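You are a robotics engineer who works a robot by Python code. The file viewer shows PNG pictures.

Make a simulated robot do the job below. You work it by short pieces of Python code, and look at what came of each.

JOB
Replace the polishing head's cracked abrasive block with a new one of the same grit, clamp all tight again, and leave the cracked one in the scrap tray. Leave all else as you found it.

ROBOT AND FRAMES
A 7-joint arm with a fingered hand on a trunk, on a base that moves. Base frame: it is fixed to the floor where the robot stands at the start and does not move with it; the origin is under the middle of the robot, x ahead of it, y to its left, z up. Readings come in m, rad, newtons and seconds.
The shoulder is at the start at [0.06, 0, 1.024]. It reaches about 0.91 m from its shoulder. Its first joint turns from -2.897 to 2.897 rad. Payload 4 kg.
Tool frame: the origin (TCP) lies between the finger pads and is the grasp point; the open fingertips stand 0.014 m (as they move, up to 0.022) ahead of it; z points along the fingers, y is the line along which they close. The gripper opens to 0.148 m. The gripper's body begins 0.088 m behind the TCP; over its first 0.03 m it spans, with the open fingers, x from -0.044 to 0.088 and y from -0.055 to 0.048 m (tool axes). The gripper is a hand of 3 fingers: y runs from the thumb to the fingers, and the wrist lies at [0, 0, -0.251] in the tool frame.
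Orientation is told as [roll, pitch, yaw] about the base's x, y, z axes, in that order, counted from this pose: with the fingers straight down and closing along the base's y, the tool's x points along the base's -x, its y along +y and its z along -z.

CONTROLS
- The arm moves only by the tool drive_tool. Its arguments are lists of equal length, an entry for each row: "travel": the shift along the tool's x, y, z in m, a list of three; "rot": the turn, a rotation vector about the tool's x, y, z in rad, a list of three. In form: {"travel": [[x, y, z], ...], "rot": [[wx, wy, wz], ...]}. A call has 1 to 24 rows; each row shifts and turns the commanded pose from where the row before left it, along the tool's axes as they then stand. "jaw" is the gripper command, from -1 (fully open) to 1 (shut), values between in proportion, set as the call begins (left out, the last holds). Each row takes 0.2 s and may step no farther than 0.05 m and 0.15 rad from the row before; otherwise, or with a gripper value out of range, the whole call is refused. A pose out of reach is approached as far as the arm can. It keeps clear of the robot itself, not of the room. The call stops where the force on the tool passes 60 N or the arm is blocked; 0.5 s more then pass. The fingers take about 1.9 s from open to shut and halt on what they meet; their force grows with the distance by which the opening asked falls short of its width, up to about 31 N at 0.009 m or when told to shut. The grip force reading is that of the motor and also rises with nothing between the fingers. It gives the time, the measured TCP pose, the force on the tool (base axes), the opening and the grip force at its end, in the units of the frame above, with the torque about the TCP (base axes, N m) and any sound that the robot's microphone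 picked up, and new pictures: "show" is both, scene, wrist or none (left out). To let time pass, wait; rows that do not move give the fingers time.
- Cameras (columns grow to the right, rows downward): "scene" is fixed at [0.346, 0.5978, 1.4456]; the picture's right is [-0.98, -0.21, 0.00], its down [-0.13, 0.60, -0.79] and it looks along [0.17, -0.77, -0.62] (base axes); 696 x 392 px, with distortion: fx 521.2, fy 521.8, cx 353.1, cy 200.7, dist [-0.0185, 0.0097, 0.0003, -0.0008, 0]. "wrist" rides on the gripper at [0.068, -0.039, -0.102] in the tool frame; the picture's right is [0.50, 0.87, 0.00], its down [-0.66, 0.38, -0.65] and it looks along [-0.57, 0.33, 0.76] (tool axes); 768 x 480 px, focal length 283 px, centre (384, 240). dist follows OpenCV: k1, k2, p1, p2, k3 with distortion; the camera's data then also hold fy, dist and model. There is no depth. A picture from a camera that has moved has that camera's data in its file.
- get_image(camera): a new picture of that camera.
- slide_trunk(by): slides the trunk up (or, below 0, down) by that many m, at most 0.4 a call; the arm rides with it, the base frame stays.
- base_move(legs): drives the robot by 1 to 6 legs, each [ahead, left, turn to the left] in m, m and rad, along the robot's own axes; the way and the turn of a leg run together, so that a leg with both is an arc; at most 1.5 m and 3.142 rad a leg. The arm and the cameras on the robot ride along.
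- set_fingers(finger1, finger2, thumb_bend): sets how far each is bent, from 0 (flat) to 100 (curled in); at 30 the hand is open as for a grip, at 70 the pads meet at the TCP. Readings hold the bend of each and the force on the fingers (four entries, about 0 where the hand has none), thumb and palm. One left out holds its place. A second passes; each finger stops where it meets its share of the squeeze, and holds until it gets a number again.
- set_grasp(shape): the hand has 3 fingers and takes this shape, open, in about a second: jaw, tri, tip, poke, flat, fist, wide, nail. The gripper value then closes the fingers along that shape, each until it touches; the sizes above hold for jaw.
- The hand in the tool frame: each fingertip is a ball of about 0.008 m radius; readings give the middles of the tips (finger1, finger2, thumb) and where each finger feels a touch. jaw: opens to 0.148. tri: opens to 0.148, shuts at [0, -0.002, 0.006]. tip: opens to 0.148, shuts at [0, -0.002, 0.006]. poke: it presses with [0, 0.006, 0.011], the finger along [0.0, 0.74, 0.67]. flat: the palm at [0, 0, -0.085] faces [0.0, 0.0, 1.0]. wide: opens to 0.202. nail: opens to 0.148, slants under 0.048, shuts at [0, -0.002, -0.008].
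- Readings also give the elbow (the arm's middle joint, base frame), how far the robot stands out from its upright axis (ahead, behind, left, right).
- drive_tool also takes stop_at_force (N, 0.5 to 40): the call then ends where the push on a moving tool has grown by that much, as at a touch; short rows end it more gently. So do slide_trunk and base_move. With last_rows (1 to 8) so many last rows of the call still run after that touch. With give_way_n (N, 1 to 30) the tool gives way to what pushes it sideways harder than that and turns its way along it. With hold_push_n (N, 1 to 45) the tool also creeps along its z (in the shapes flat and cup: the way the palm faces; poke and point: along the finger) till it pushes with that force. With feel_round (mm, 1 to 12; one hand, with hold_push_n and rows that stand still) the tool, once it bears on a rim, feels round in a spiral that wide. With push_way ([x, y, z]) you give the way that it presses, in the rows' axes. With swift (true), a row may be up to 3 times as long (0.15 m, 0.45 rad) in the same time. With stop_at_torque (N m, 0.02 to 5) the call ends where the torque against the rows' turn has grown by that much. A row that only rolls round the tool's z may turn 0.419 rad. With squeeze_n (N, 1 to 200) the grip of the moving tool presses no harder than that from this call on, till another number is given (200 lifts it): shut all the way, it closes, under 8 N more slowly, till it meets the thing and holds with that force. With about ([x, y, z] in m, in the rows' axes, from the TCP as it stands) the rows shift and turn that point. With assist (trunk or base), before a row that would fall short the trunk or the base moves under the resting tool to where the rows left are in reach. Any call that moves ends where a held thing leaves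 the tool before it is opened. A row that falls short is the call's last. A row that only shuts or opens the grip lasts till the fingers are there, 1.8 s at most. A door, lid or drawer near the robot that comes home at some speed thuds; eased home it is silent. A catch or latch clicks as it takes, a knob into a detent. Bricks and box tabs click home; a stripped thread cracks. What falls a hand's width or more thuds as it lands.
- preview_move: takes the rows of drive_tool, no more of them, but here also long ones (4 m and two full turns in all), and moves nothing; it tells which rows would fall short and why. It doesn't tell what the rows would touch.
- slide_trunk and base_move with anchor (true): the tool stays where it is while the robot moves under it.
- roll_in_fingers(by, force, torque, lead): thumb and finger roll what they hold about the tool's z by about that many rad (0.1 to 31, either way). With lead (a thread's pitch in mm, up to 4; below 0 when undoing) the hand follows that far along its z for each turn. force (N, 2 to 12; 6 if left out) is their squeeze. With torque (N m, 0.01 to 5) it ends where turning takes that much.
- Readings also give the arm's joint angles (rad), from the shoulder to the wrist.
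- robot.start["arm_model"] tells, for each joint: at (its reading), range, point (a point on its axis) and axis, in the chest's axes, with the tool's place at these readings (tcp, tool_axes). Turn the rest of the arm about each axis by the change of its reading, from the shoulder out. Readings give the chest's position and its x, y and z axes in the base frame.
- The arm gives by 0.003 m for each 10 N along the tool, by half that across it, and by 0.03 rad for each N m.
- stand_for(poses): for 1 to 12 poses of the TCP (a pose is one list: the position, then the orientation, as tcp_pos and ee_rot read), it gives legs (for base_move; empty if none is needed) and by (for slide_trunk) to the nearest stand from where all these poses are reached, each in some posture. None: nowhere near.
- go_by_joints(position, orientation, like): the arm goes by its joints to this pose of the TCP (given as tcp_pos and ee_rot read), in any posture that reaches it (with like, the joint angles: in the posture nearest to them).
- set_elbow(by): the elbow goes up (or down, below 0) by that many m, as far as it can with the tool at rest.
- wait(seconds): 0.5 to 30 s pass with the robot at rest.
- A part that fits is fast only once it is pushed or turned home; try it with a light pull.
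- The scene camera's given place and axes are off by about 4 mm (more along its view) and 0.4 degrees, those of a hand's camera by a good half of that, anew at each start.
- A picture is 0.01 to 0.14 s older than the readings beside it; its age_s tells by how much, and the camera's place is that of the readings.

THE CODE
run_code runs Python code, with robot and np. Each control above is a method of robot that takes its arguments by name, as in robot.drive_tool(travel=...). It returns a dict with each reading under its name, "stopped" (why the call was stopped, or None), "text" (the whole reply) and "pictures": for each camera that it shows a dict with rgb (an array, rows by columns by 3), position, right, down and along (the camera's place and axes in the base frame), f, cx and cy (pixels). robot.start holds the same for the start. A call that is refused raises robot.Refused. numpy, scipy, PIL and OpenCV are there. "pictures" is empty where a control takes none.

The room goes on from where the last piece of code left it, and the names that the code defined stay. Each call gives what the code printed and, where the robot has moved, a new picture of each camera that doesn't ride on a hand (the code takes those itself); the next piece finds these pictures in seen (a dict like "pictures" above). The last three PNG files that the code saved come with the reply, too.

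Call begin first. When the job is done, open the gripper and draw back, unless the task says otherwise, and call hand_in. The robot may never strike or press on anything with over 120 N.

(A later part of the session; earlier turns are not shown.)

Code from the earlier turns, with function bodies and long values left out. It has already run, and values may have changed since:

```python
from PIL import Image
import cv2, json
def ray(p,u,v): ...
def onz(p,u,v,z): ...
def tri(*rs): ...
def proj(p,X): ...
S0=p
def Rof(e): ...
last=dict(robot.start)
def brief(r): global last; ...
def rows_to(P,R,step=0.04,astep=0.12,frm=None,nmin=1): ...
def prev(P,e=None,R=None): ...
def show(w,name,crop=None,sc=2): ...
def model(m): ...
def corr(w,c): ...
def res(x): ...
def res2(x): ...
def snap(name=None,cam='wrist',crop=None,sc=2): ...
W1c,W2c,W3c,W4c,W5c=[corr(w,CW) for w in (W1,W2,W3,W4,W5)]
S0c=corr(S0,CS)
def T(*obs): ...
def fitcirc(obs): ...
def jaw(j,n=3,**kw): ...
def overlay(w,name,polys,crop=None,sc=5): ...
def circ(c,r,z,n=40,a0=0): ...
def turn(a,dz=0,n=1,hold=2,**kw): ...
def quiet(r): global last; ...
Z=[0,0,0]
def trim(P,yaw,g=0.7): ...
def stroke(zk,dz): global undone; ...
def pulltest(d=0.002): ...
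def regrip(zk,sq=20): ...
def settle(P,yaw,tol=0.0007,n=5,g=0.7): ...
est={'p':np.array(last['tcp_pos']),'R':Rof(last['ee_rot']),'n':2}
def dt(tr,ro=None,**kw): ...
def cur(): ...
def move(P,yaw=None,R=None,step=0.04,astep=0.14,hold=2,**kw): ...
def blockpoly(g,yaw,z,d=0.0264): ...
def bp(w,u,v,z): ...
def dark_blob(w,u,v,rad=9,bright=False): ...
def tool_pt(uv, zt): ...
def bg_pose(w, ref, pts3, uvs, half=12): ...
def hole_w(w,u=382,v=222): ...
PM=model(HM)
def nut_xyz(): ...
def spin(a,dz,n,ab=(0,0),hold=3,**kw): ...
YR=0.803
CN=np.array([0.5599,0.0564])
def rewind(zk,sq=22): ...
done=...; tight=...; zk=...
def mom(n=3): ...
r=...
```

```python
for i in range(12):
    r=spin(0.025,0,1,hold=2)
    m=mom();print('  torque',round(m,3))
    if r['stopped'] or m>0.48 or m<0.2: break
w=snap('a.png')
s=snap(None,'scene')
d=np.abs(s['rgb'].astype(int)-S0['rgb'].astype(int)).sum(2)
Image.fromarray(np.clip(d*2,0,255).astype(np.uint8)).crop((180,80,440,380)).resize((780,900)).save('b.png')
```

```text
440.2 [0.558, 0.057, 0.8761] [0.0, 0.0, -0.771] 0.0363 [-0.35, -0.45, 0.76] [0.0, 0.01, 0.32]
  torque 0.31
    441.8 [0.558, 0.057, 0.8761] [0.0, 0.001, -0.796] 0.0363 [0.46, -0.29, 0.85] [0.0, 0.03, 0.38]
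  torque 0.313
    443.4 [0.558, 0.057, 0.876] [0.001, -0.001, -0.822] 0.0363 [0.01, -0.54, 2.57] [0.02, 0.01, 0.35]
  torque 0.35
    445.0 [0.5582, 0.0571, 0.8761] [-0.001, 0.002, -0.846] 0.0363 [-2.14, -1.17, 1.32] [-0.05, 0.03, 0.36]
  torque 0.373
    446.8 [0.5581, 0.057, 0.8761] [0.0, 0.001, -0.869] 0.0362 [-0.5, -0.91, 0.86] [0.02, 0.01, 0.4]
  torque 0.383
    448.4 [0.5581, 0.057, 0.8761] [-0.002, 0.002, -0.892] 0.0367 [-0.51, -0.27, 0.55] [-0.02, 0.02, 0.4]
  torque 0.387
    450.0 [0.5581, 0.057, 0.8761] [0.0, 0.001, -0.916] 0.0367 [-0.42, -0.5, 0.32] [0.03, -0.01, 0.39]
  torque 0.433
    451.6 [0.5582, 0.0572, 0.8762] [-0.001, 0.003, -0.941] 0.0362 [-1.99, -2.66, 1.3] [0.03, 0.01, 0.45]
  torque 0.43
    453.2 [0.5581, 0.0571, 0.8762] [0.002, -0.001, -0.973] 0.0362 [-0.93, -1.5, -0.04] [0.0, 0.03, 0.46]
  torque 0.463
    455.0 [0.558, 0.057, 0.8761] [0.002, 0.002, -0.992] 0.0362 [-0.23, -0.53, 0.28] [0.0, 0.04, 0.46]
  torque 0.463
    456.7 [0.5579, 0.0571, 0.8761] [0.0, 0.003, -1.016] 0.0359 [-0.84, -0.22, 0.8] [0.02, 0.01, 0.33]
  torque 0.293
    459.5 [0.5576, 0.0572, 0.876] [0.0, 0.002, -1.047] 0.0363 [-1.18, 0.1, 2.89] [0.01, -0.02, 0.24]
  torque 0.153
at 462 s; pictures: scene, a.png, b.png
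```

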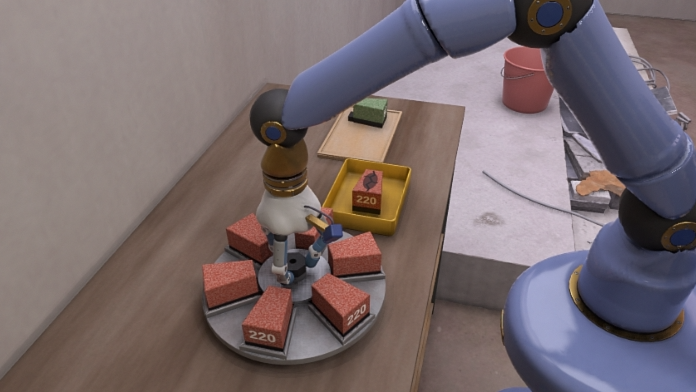

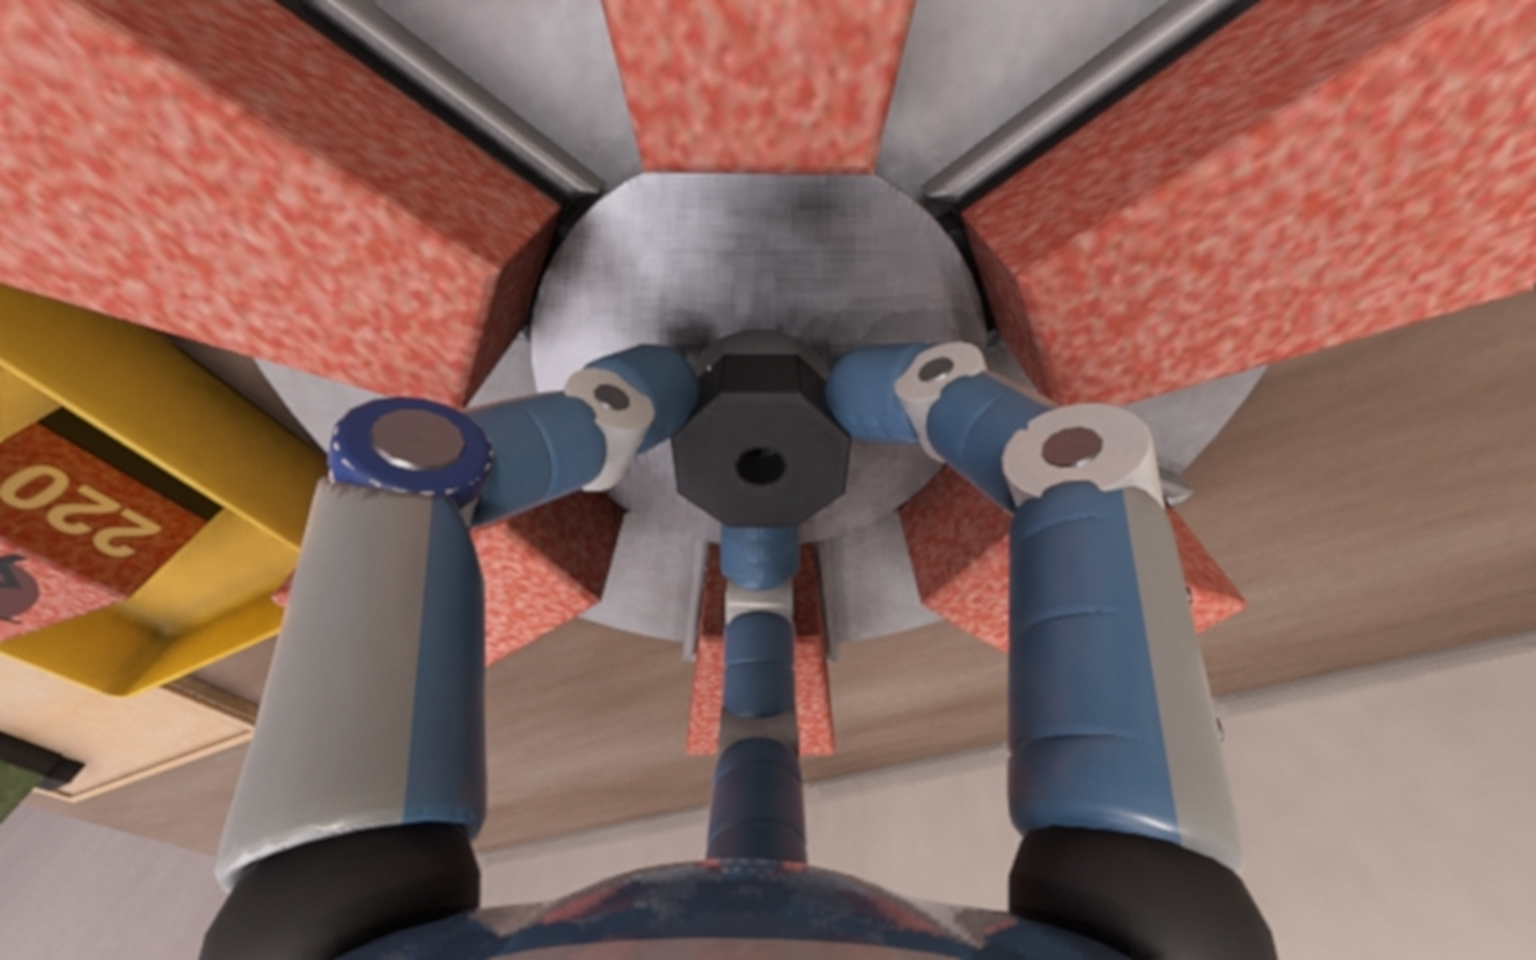

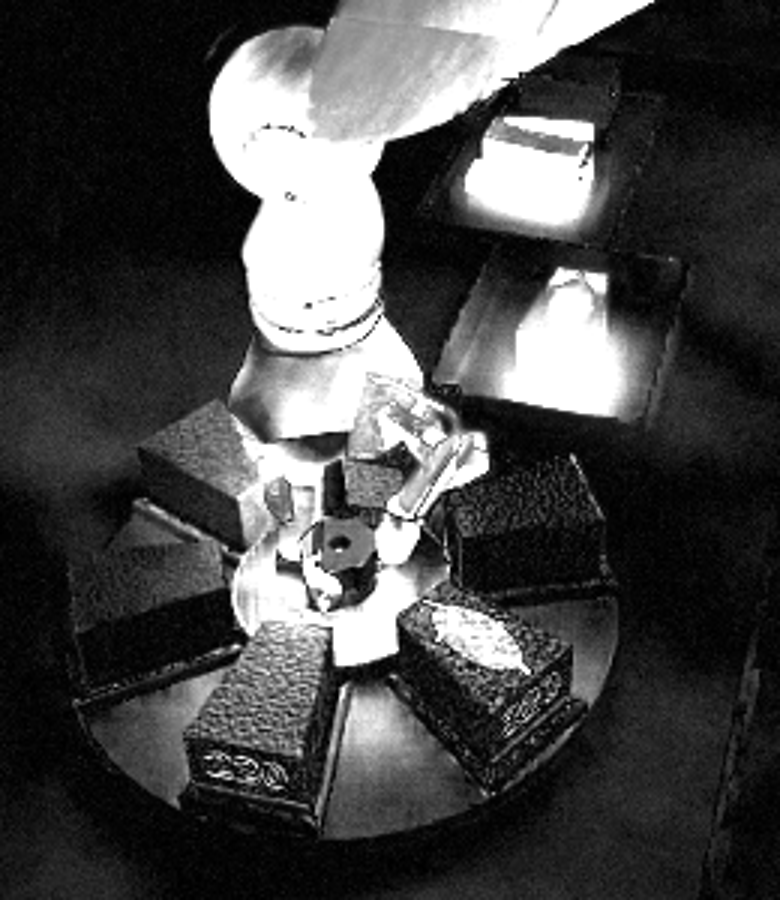

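```python
print(r['text']);print(list(r.keys()))
r2=robot.wait(seconds=1.0);last=r2;print(r2['text'])
s=snap(None,'scene')
def track(a,b,u,v,half=10):
    g0=cv2.cvtColor(a['rgb'],cv2.COLOR_RGB2GRAY).astype(np.float32);g1=cv2.cvtColor(b['rgb'],cv2.COLOR_RGB2GRAY).astype(np.float32)
    A=cv2.getRectSubPix(g0,(2*half+1,2*half+1),(u,v));B=cv2.getRectSubPix(g1,(2*half+9,2*half+9),(u,v))
    m=cv2.matchTemplate(cv2.resize(B,None,fx=10,fy=10,interpolation=cv2.INTER_CUBIC),cv2.resize(A,None,fx=10,fy=10,interpolation=cv2.INTER_CUBIC),cv2.TM_CCOEFF_NORMED)
    _,mx,_,loc=cv2.minMaxLoc(m);return np.array(loc)/10-4,round(mx,2)
for nm,u,v in [('front220',262,337),('front rail',286,355),('left blk',210,272),('left rail',208,312),('right blk',372,245),('right rail',380,274),('new rail',343,338),('tray',392,228),('board',322,153),('green',380,103)]:
    print(nm,track(S0,s,u,v))
overlay(s,'a.png',[],(250,225,340,315),10)
```

```text
t: 459.5
tcp_pos: [0.5576, 0.0572, 0.876]
ee_rot: [0.0, 0.002, -1.047]
contact_force: [-1.6, 0.0, 2.3]
mean force: [-1.18, 0.1, 2.89]
moment: [0.01, -0.02, 0.24]
width: 0.0363
finger_force: 30.8
shape: tri
bend: [61.0, 61.0, 60.0]
finger forces: [25.8, 33.6, 0.0, 0.0, 23.1, 0.0]
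fingertips: [[0.0218, 0.014, 0.0049], [-0.0215, 0.0118, 0.005], [0.0, -0.0239, 0.0042]]
touch: [[0.017, 0.0123, 0.0047], [-0.0184, 0.0104, 0.005], [-0.0008, -0.0188, 0.0052]]
joint angles: [-0.126, 0.586, -0.017, 1.6, 0.014, 0.955, -0.422]
elbow: [0.2766, 0.0277, 1.2857]
joints allow a turn about the tool's z of: [4.189, -3.316]
trunk travel left (down, up): [-0.458, 0.132]
robot x, y, heading: [-0.0009, -0.0009, -0.003]
stands out: [0.62, 0.285, 0.317, 0.261]
chest position: [0.0012, -0.0001, 1.0225]
chest axes: [[1.0, 0.0, 0.0002], [0.0, 1.0, -0.0001], [-0.0002, 0.0001, 1.0]]
['stopped', 'text', 't', 'tcp_pos', 'ee_rot', 'contact_force', 'mean force', 'moment', 'width', 'finger_force', 'shape', 'bend', 'finger forces', 'fingertips', 'touch', 'joint angles', 'elbow', "joints allow a turn about the tool's z of", 'trunk travel left (down, up)', 'robot x, y, heading', 'stands out', 'chest position', 'chest axes', 'pictures']
t: 462.6
tcp_pos: [0.5577, 0.0572, 0.876]
ee_rot: [0.002, 0.003, -1.054]
contact_force: [-0.9, -0.2, 2.9]
mean force: [-1.08, 0.16, 2.79]
moment: [0.01, -0.02, 0.09]
width: 0.0358
finger_force: 31.3
shape: tri
bend: [61.0, 61.0, 60.0]
finger forces: [25.3, 33.2, 0.0, 0.0, 23.8, 0.0]
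fingertips: [[0.0218, 0.014, 0.0049], [-0.0205, 0.0121, 0.0054], [0.0, -0.0239, 0.0042]]
touch: [[0.0159, 0.012, 0.0049], [-0.0179, 0.0094, 0.0049], [-0.0009, -0.0186, 0.0052]]
joint angles: [-0.126, 0.586, -0.019, 1.6, 0.016, 0.956, -0.417]
elbow: [0.2766, 0.0277, 1.2857]
trunk travel left (down, up): [-0.458, 0.132]
robot x, y, heading: [-0.0009, -0.0009, -0.003]
stands out: [0.62, 0.285, 0.317, 0.261]
chest position: [0.0012, -0.0001, 1.0225]
chest axes: [[1.0, 0.0, 0.0002], [0.0, 1.0, -0.0001], [-0.0002, 0.0001, 1.0]]
front220 (array([ 0.3, -0.5]), 0.98)
front rail (array([-0.1,  0. ]), 0.99)
left blk (array([0.1, 0. ]), 0.99)
left rail (array([-0.2,  0. ]), 0.99)
right blk (array([-0.4,  0. ]), 0.99)
right rail (array([-0.2,  0.1]), 0.99)
new rail (array([-0.1,  0. ]), 0.99)
tray (array([-0.1,  0.1]), 0.99)
board (array([0., 0.]), 1.0)
green (array([0.2, 0.1]), 0.95)
at 463 s; pictures: scene, a.png
```

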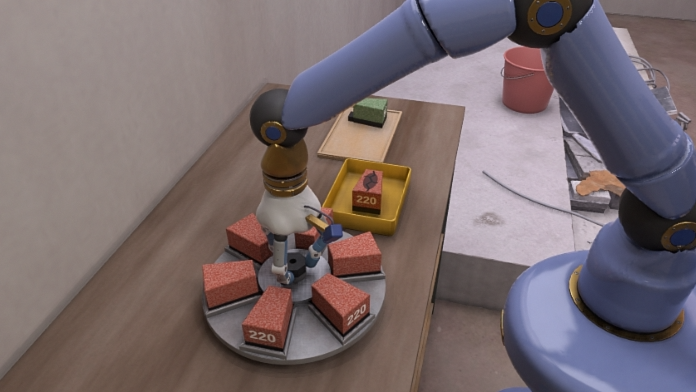

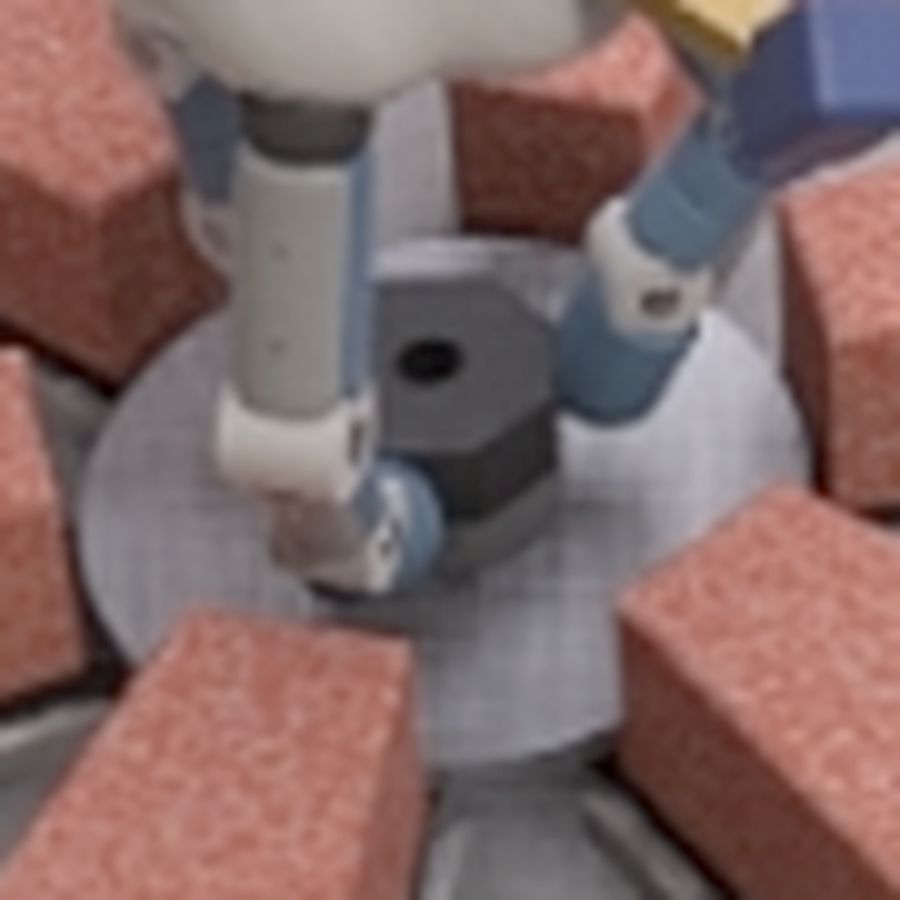

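```python
known=set(r.keys())
_q=quiet
def quiet(r):
    global last
    last=r
    if r['stopped']: print('STOP',r['stopped'])
    for k in r:
        if k not in known: print('  NEW KEY',k,r[k])
    for l in r['text'].split('\n'):
        if l.split(':')[0] not in r and not l.startswith('stopped'): print('  LINE',l)
    return r
wa=snap(None)
for i in range(3):
    r=spin(-0.018,0,1,hold=0)
    print('  torque',[dt([Z])['moment'][2] for i in range(3)],last['t'],last['ee_rot'])
wb=snap(None)
overlay(wa,'a.png',[],(320,155,440,275),8);overlay(wb,'b.png',[],(320,155,440,275),8)
```

```text
463.3 [0.5576, 0.0572, 0.876] [-0.001, 0.0, -1.045] 0.0362 None [0.02, -0.02, 0.03]
  torque [0.0, 0.03, -0.01] 465.4 [-0.001, 0.002, -1.045]
    466.3 [0.5588, 0.0558, 0.8747] [0.001, 0.002, -1.022] 0.0365 None [0.0, 0.03, -0.11]
  torque [-0.11, -0.11, -0.12] 468.4 [0.001, 0.002, -1.022]
    469.1 [0.5588, 0.0556, 0.8748] [0.001, 0.003, -1.012] 0.0364 None [0.01, 0.01, -0.13]
  torque [-0.11, -0.11, -0.11] 471.2 [0.002, 0.001, -1.008]
at 471 s; pictures: scene, a.png, b.png
```

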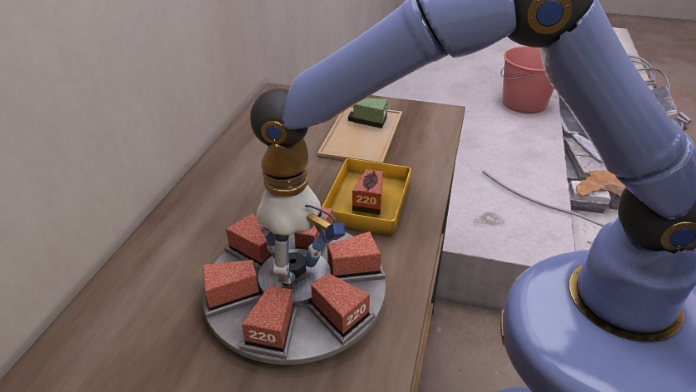

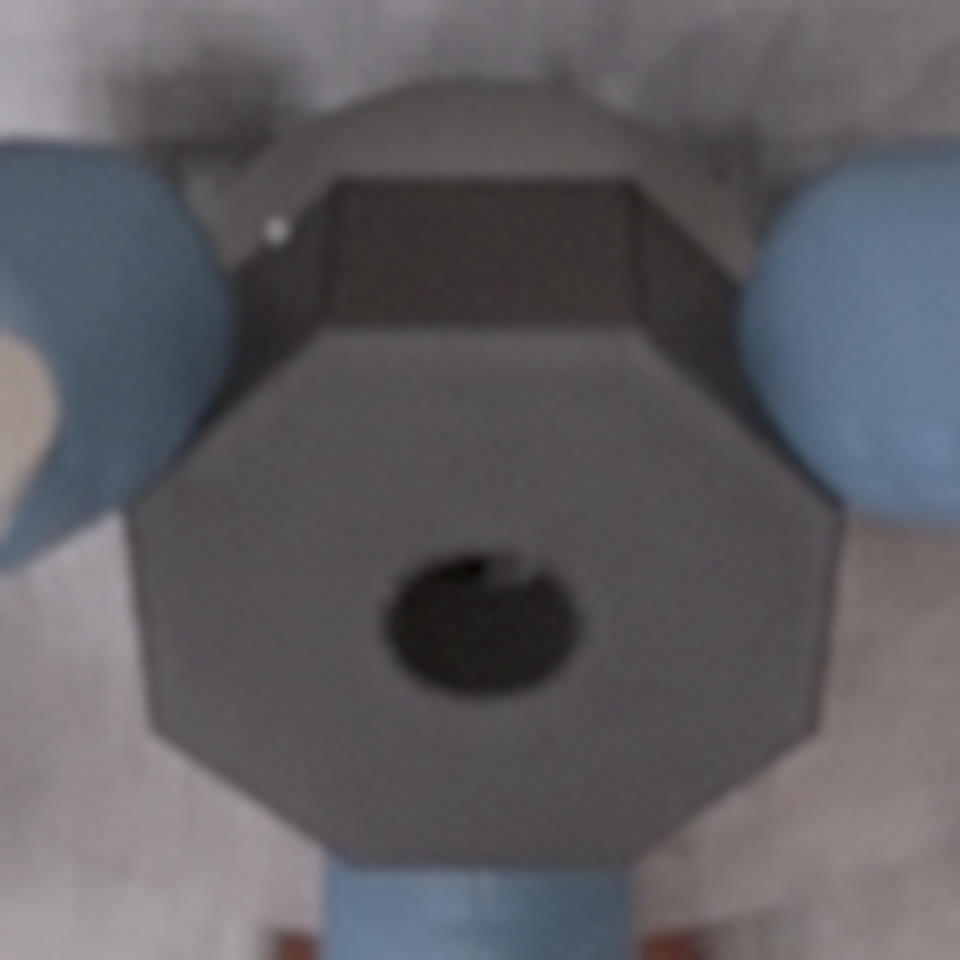

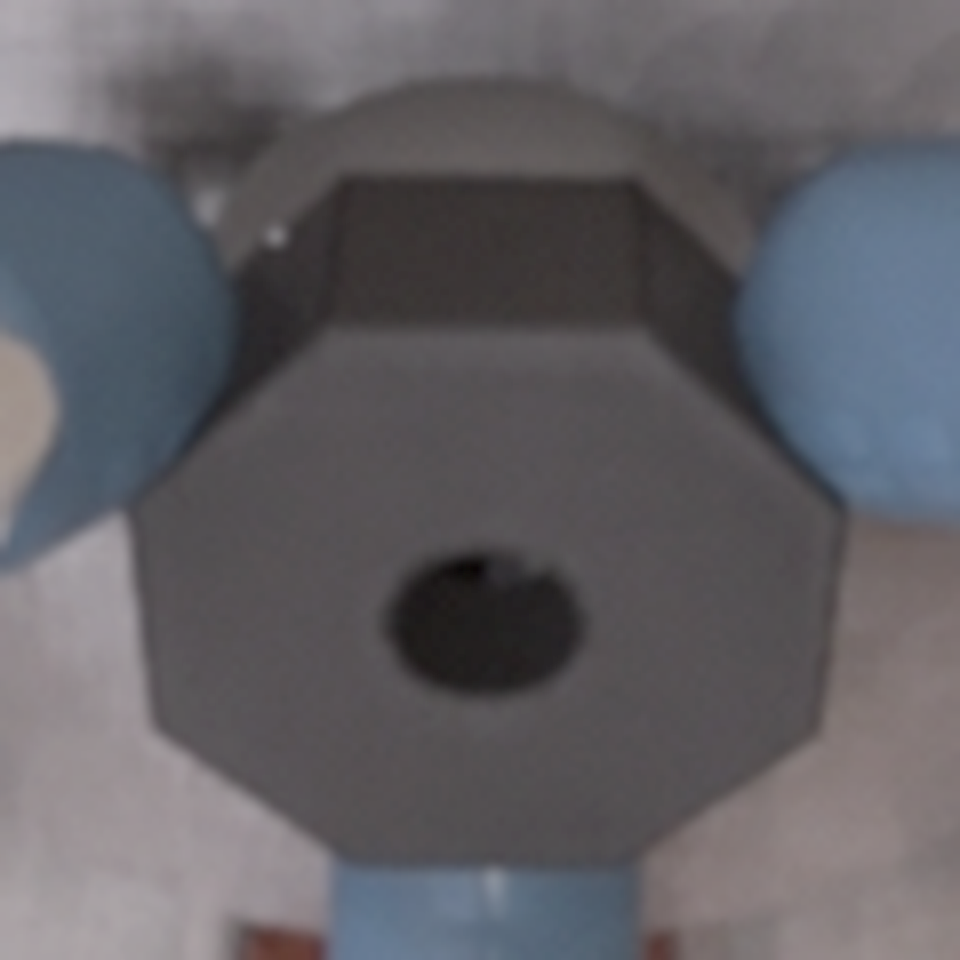

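```python
r=spin(0.018,0,1,hold=2)
r=dt([Z]*4,jaw=0.28)
r=move([*CN,0.92],step=0.008)
r=dt([Z]*3,jaw=-1.0)
r=move([0.5602,0.0565,0.9204],-1.572);robot.wait(seconds=0.7);V4=snap(None)
r=move([0.5602,0.053,0.9206],-2.617);robot.wait(seconds=0.7);V5=snap(None)
r=move([0.5595,0.0549,0.9191],0.0);robot.wait(seconds=0.7);V3=snap(None)
def side(a,b,crop,sc,name):
    ims=[]
    for w in (a,b):
        im=Image.fromarray(w['rgb']).crop(crop);im=np.array(im.resize((int(im.width*sc),int(im.height*sc)),Image.LANCZOS));ims.append((255*(im/255.)**0.7).astype(np.uint8))
    Image.fromarray(np.hstack(ims)).save(name)
side(W4c,V4,(335,120,425,220),8,'a.png');side(W5c,V5,(335,120,425,220),8,'b.png')
show(V3,'c.png')
```

```text
472.3 [0.5591, 0.0556, 0.8747] [-0.001, -0.001, -1.017] 0.0365 [-2.15, -0.75, 0.44] [-0.02, 0.06, -0.01]
t 475.7 pos [0.5607, 0.056, 0.9201] est [0.5601 0.0563 0.92  ] rot [0.001, -0.001, -1.015] F [0.22, -0.35, 0.33] M [0.02, 0.01, 0.01] w 0.0527
t 479.0 pos [0.5614, 0.0561, 0.9204] est [0.5604 0.0564 0.9204] rot [0.001, 0.001, -1.578] F [0.19, 0.08, -0.02] M [-0.01, 0.01, 0.03] w 0.1468
t 481.8 pos [0.5613, 0.0545, 0.9203] est [0.5604 0.0533 0.9205] rot [-0.004, 0.001, -2.623] F [0.18, 0.41, -0.42] M [0.01, 0.02, 0.01] w 0.1468
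t 486.9 pos [0.5592, 0.0528, 0.9173] est [0.5594 0.0545 0.9187] rot [0.001, -0.002, -0.004] F [0.24, -0.1, 0.35] M [0.04, 0.0, 0.0] w 0.1468
at 488 s; pictures: scene, a.png, b.png, c.png
```

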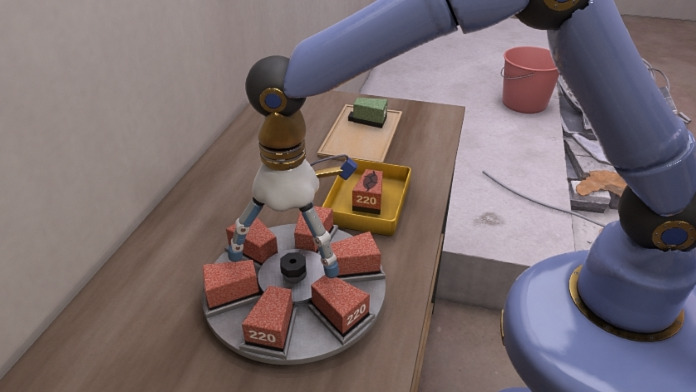

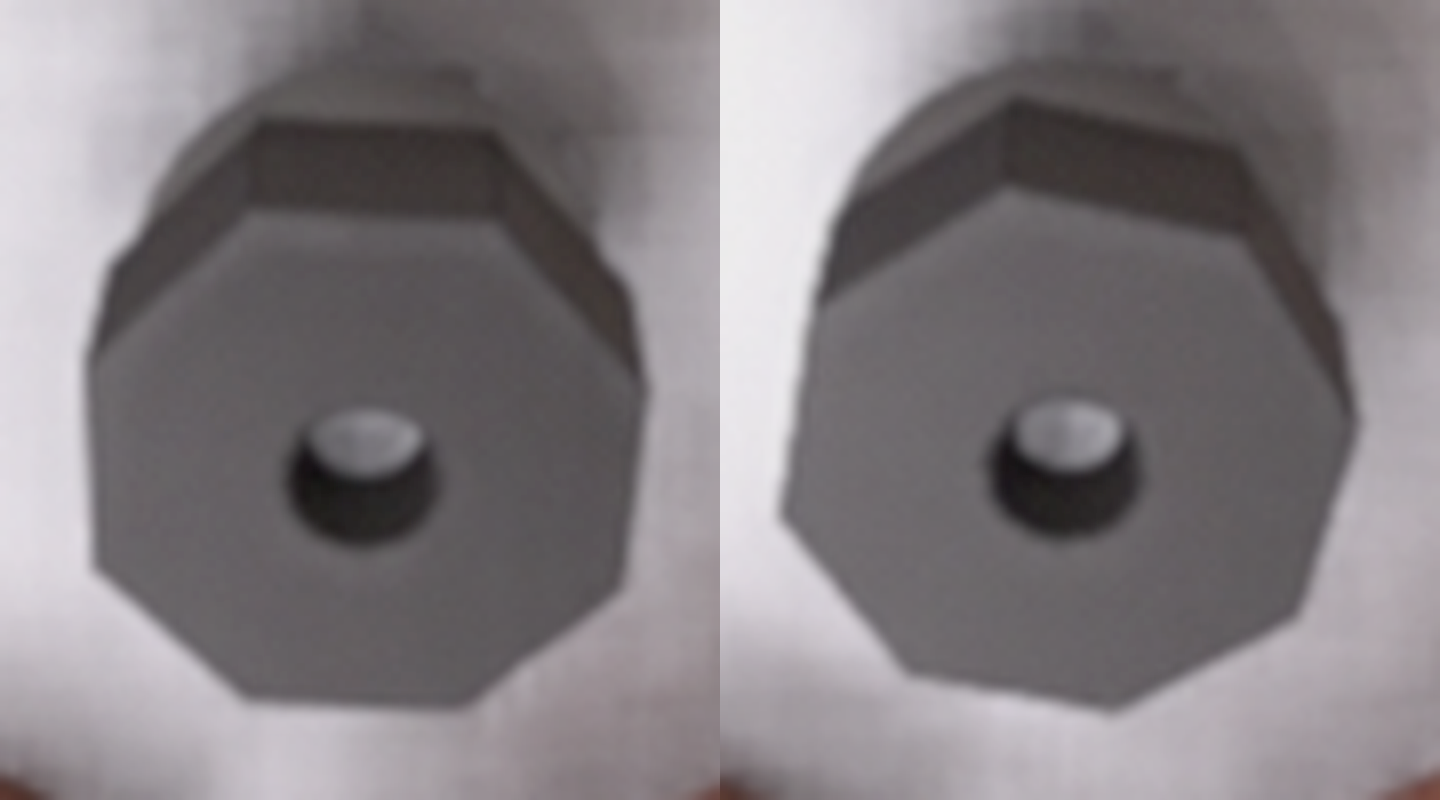

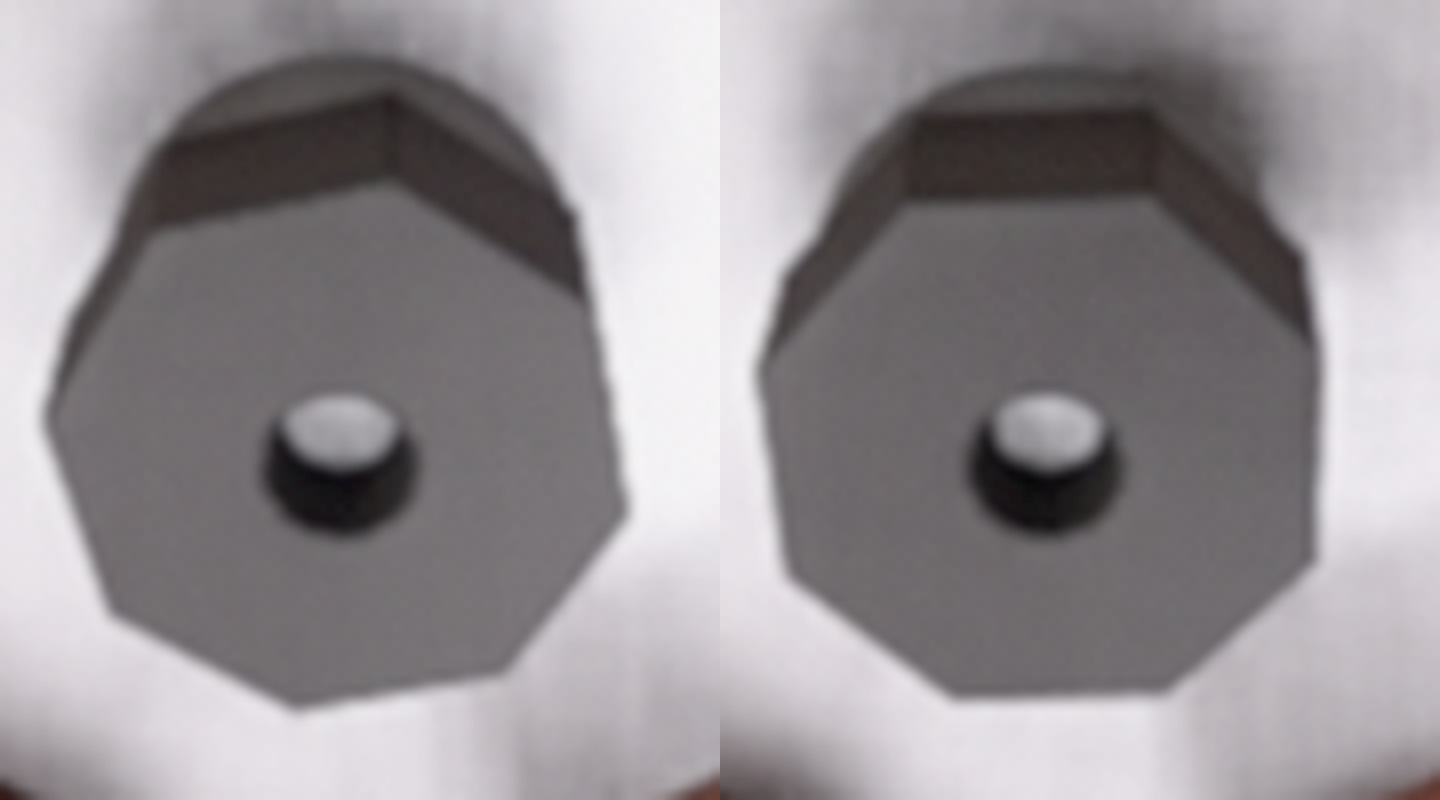

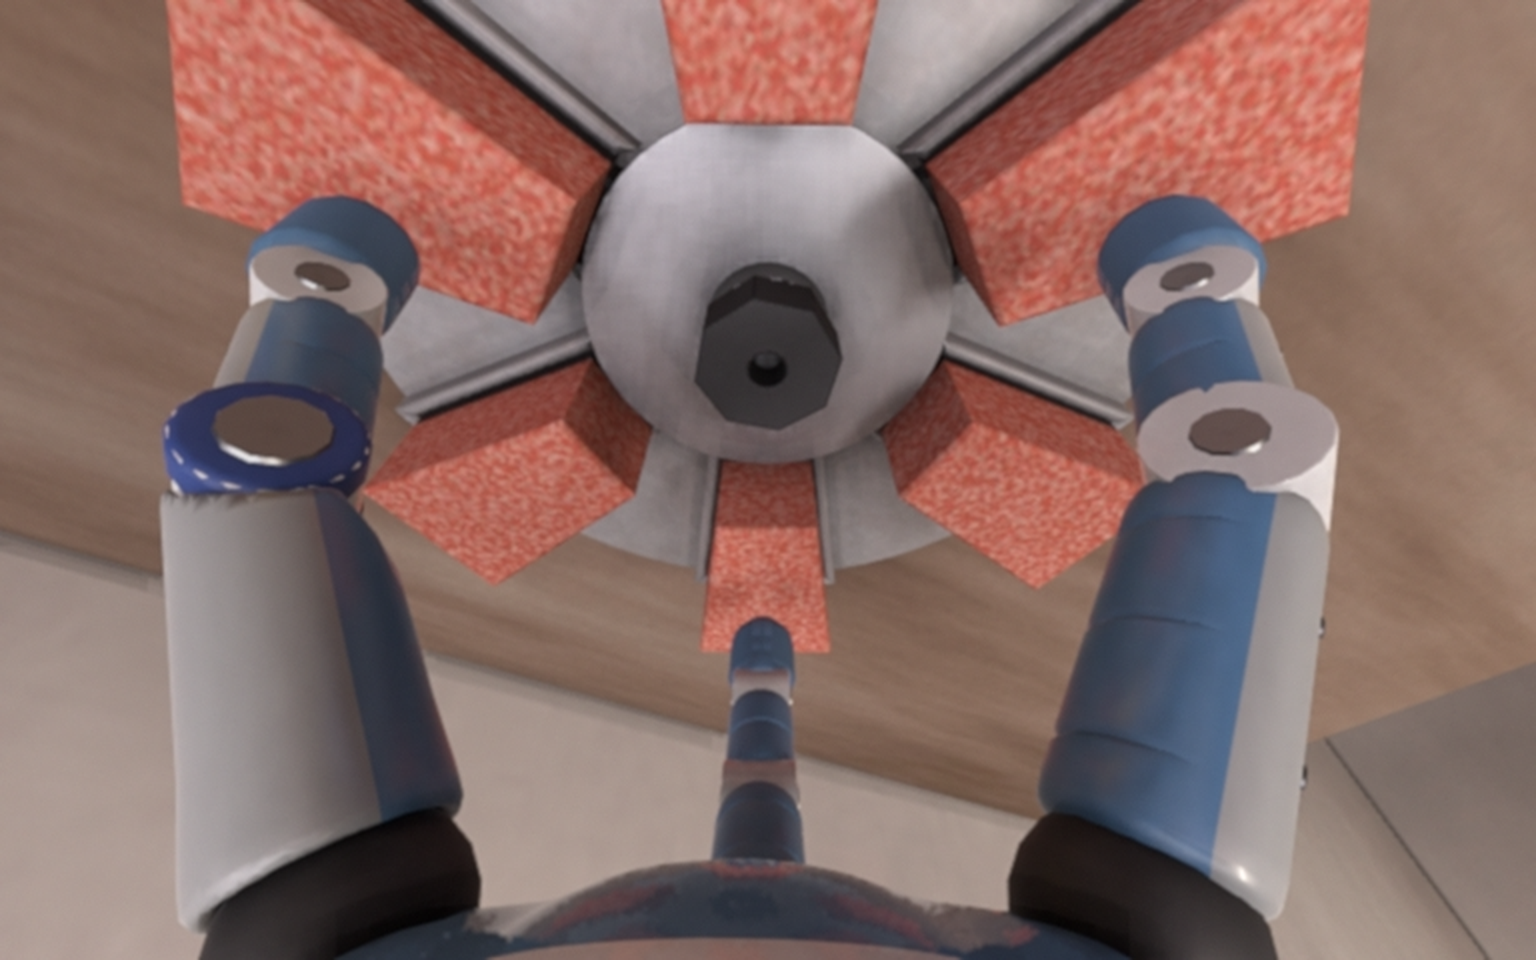

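```python
r=move([0.5319,0.0412,0.92],0.0);robot.wait(seconds=0.7);V2=snap(None)
r=move([0.4481,-0.0015,1.0003],0.0);robot.wait(seconds=0.7);V1=snap(None)
r=move([0.36,-0.1,1.0003],0.0)
ss=[snap(None,'scene') for i in range(6)]
SA=dict(ss[0]);SA['rgb']=np.mean([x['rgb'] for x in ss],0).astype(np.uint8)
SO=dict(S0c);SO['rgb']=np.mean([S0['rgb'],robot.start['pictures']['scene']['rgb']],0).astype(np.uint8)
for k in range(6):
    print(k,[ (track(SO,SA,*(proj(S0c,PM[4*k+j])[0]-0.5),6)[0]).round(1).tolist() for j in range(4)])
print('hole',dark_blob(SO,292.5,260.6,5),dark_blob(SA,292.5,260.6,5))
side(SO,SA,(195,195,395,370),4,'a.png')
side(W1c,V1,(230,70,530,330),2.7,'b.png')
show(V2,'c.png')
```

```text
t 488.5 pos [0.531, 0.0405, 0.9205] est [0.5317 0.0411 0.9201] rot [0.001, -0.004, -0.004] F [-0.36, 0.11, -0.16] M [-0.02, -0.01, -0.02] w 0.1468
t 490.4 pos [0.4481, -0.0002, 0.9965] est [ 0.4481 -0.0012  0.9995] rot [0.001, -0.004, -0.004] F [-0.9, -0.19, 0.57] M [-0.01, 0.0, -0.03] w 0.1468
t 492.6 pos [0.3598, -0.0991, 1.0001] est [ 0.36   -0.0998  1.0003] rot [0.001, -0.004, -0.004] F [0.31, -0.38, 0.01] M [0.01, -0.02, -0.03] w 0.1468
0 [[-0.5, -0.6], [-0.2, -0.4], [-0.7, -0.6], [-0.6, -0.3]]
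1 [[-0.7, -0.5], [-0.7, 0.9], [-0.9, 0.1], [-0.9, 0.0]]
2 [[-0.6, 0.4], [-0.7, 0.3], [0.0, 0.3], [-0.4, 0.4]]
3 [[0.1, 0.5], [0.1, 0.4], [0.0, 0.4], [0.1, 0.4]]
4 [[0.5, 0.2], [0.5, 0.0], [0.7, 0.0], [0.5, 0.0]]
5 [[0.2, -0.4], [0.4, -0.4], [0.4, -0.6], [0.2, -0.7]]
hole (np.float64(293.095000419931), np.float64(261.06402082931015)) (np.float64(292.95818513461995), np.float64(261.06128765739123))
at 493 s; pictures: scene, a.png, b.png, c.png
```

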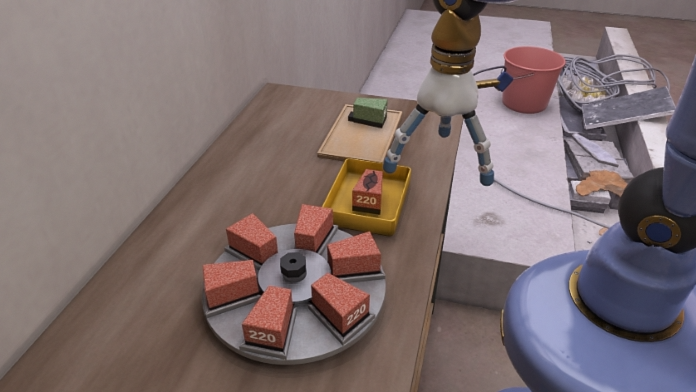

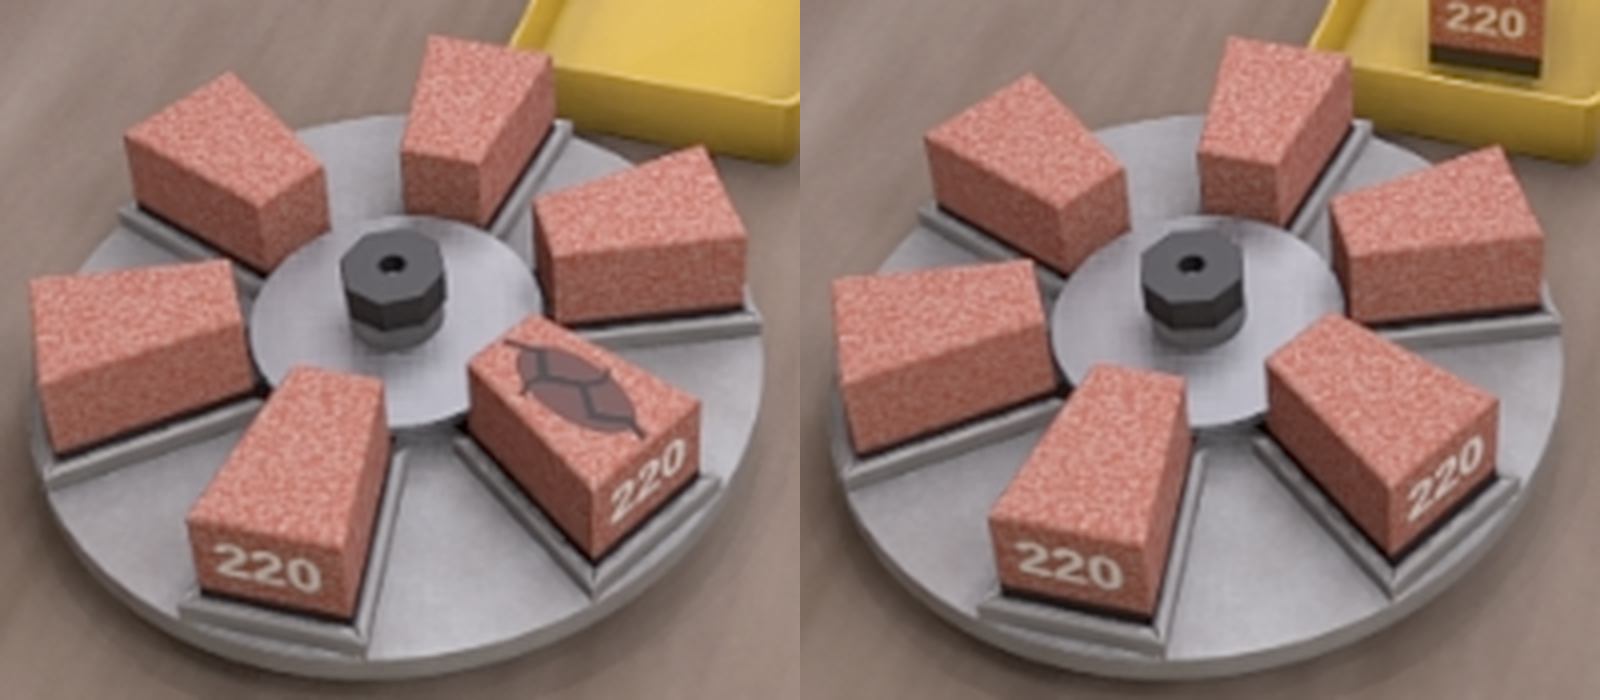

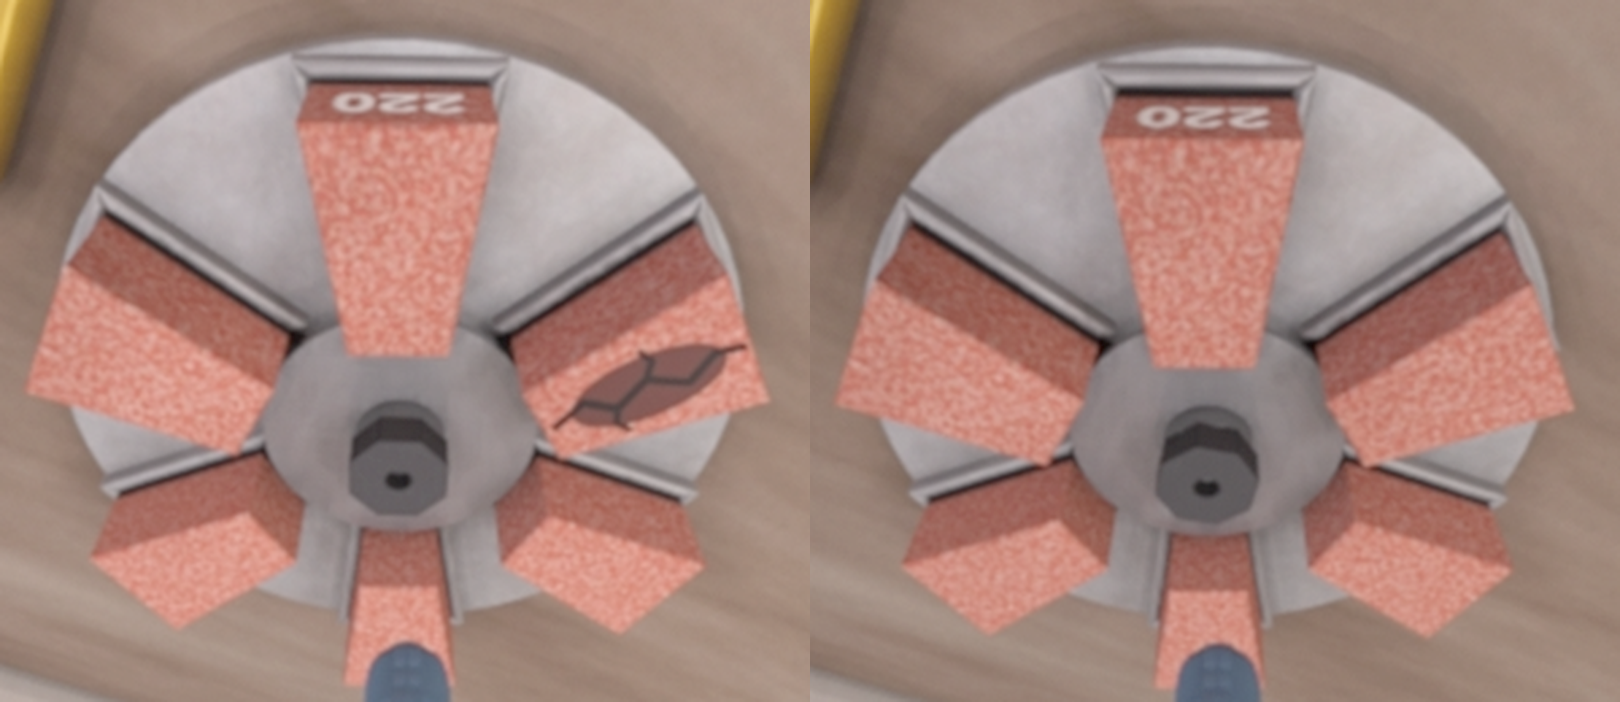

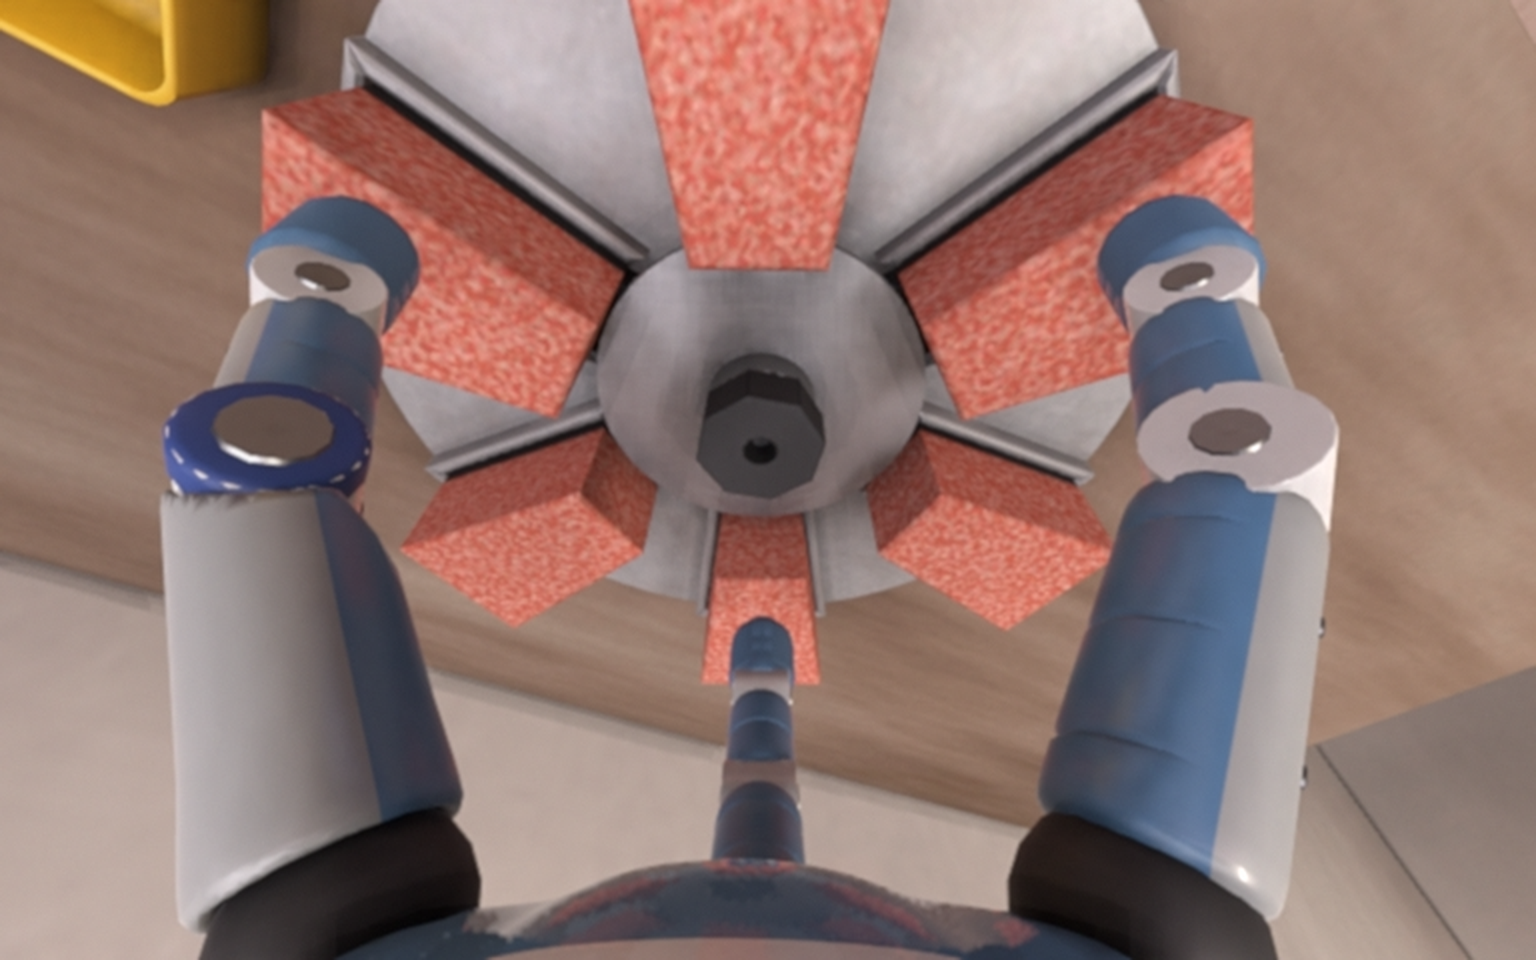

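```python
YF=-1.017+1.5708
r=move([*CN,0.95],YF,jaw=0.28)
r=dt([Z]*3)
r=move([*CN,0.895],YF,step=0.02)
r=move([*CN,0.877],YF,step=0.005,stop_at_force=4)
r=dt([Z]*6,jaw=1.0,squeeze_n=31);brief(r);print(r['fingertips'])
extra=0
for i in range(14):
    r=spin(0.02,0,1,hold=2);extra+=0.02
    m=mom();print('  torque',round(m,3))
    if r['stopped'] or m>0.33: break
for i in range(3):
    r=quiet(robot.wait(seconds=2));print(r['t'],r['moment'],r['ee_rot'])
w=snap('a.png')
```

```text
t 494.8 pos [0.5586, 0.0581, 0.9494] est [0.5596 0.0567 0.9499] rot [0.002, -0.002, 0.553] F [0.46, 0.14, 0.21] M [0.0, -0.03, -0.01] w 0.0521
t 496.6 pos [0.5609, 0.0559, 0.8949] est [0.5601 0.0563 0.895 ] rot [0.002, -0.002, 0.553] F [0.2, 0.12, -0.71] M [-0.02, 0.02, -0.05] w 0.0518
t 498.2 pos [0.5597, 0.0544, 0.8784] est [0.5599 0.056  0.8773] rot [0.002, -0.002, 0.553] F [0.33, 0.37, -0.06] M [-0.03, -0.01, -0.01] w 0.0518
t 500.4 stop None pos [0.5601, 0.0548, 0.8766] rot [0.002, -0.002, 0.551] F [-0.4, -3.0, 0.3] M [0.03, -0.03, -0.07] w 0.0354 ff 31.1
[[0.0212, 0.0117, 0.005], [-0.0219, 0.0131, 0.0046], [0.0005, -0.0229, 0.0052]]
    501.1 [0.5601, 0.0549, 0.8766] [0.002, -0.002, 0.534] 0.0356 [-0.1, -2.92, -0.16] [-0.02, -0.03, 0.06]
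  torque 0.053
    502.7 [0.56, 0.055, 0.8765] [0.002, -0.004, 0.525] 0.0356 [-0.29, -3.2, -0.04] [-0.02, -0.02, 0.16]
  torque 0.167
    504.5 [0.56, 0.055, 0.8765] [0.0, -0.004, 0.506] 0.035 [-0.72, -3.47, 0.43] [-0.01, -0.03, 0.31]
  torque 0.293
    506.3 [0.56, 0.0549, 0.8765] [0.0, -0.004, 0.481] 0.035 [-0.91, -2.36, -0.07] [-0.02, -0.05, 0.33]
  torque 0.28
    508.1 [0.5598, 0.0548, 0.8765] [0.0, -0.003, 0.466] 0.0356 [-1.0, -1.43, 0.22] [0.01, -0.03, 0.31]
  torque 0.35
511.6 [-0.06, -0.02, 0.31] [0.0, -0.001, 0.464]
513.6 [-0.03, -0.03, 0.3] [0.0, -0.001, 0.464]
515.6 [0.03, -0.03, 0.36] [0.0, -0.001, 0.464]
at 516 s; pictures: scene, a.png
```

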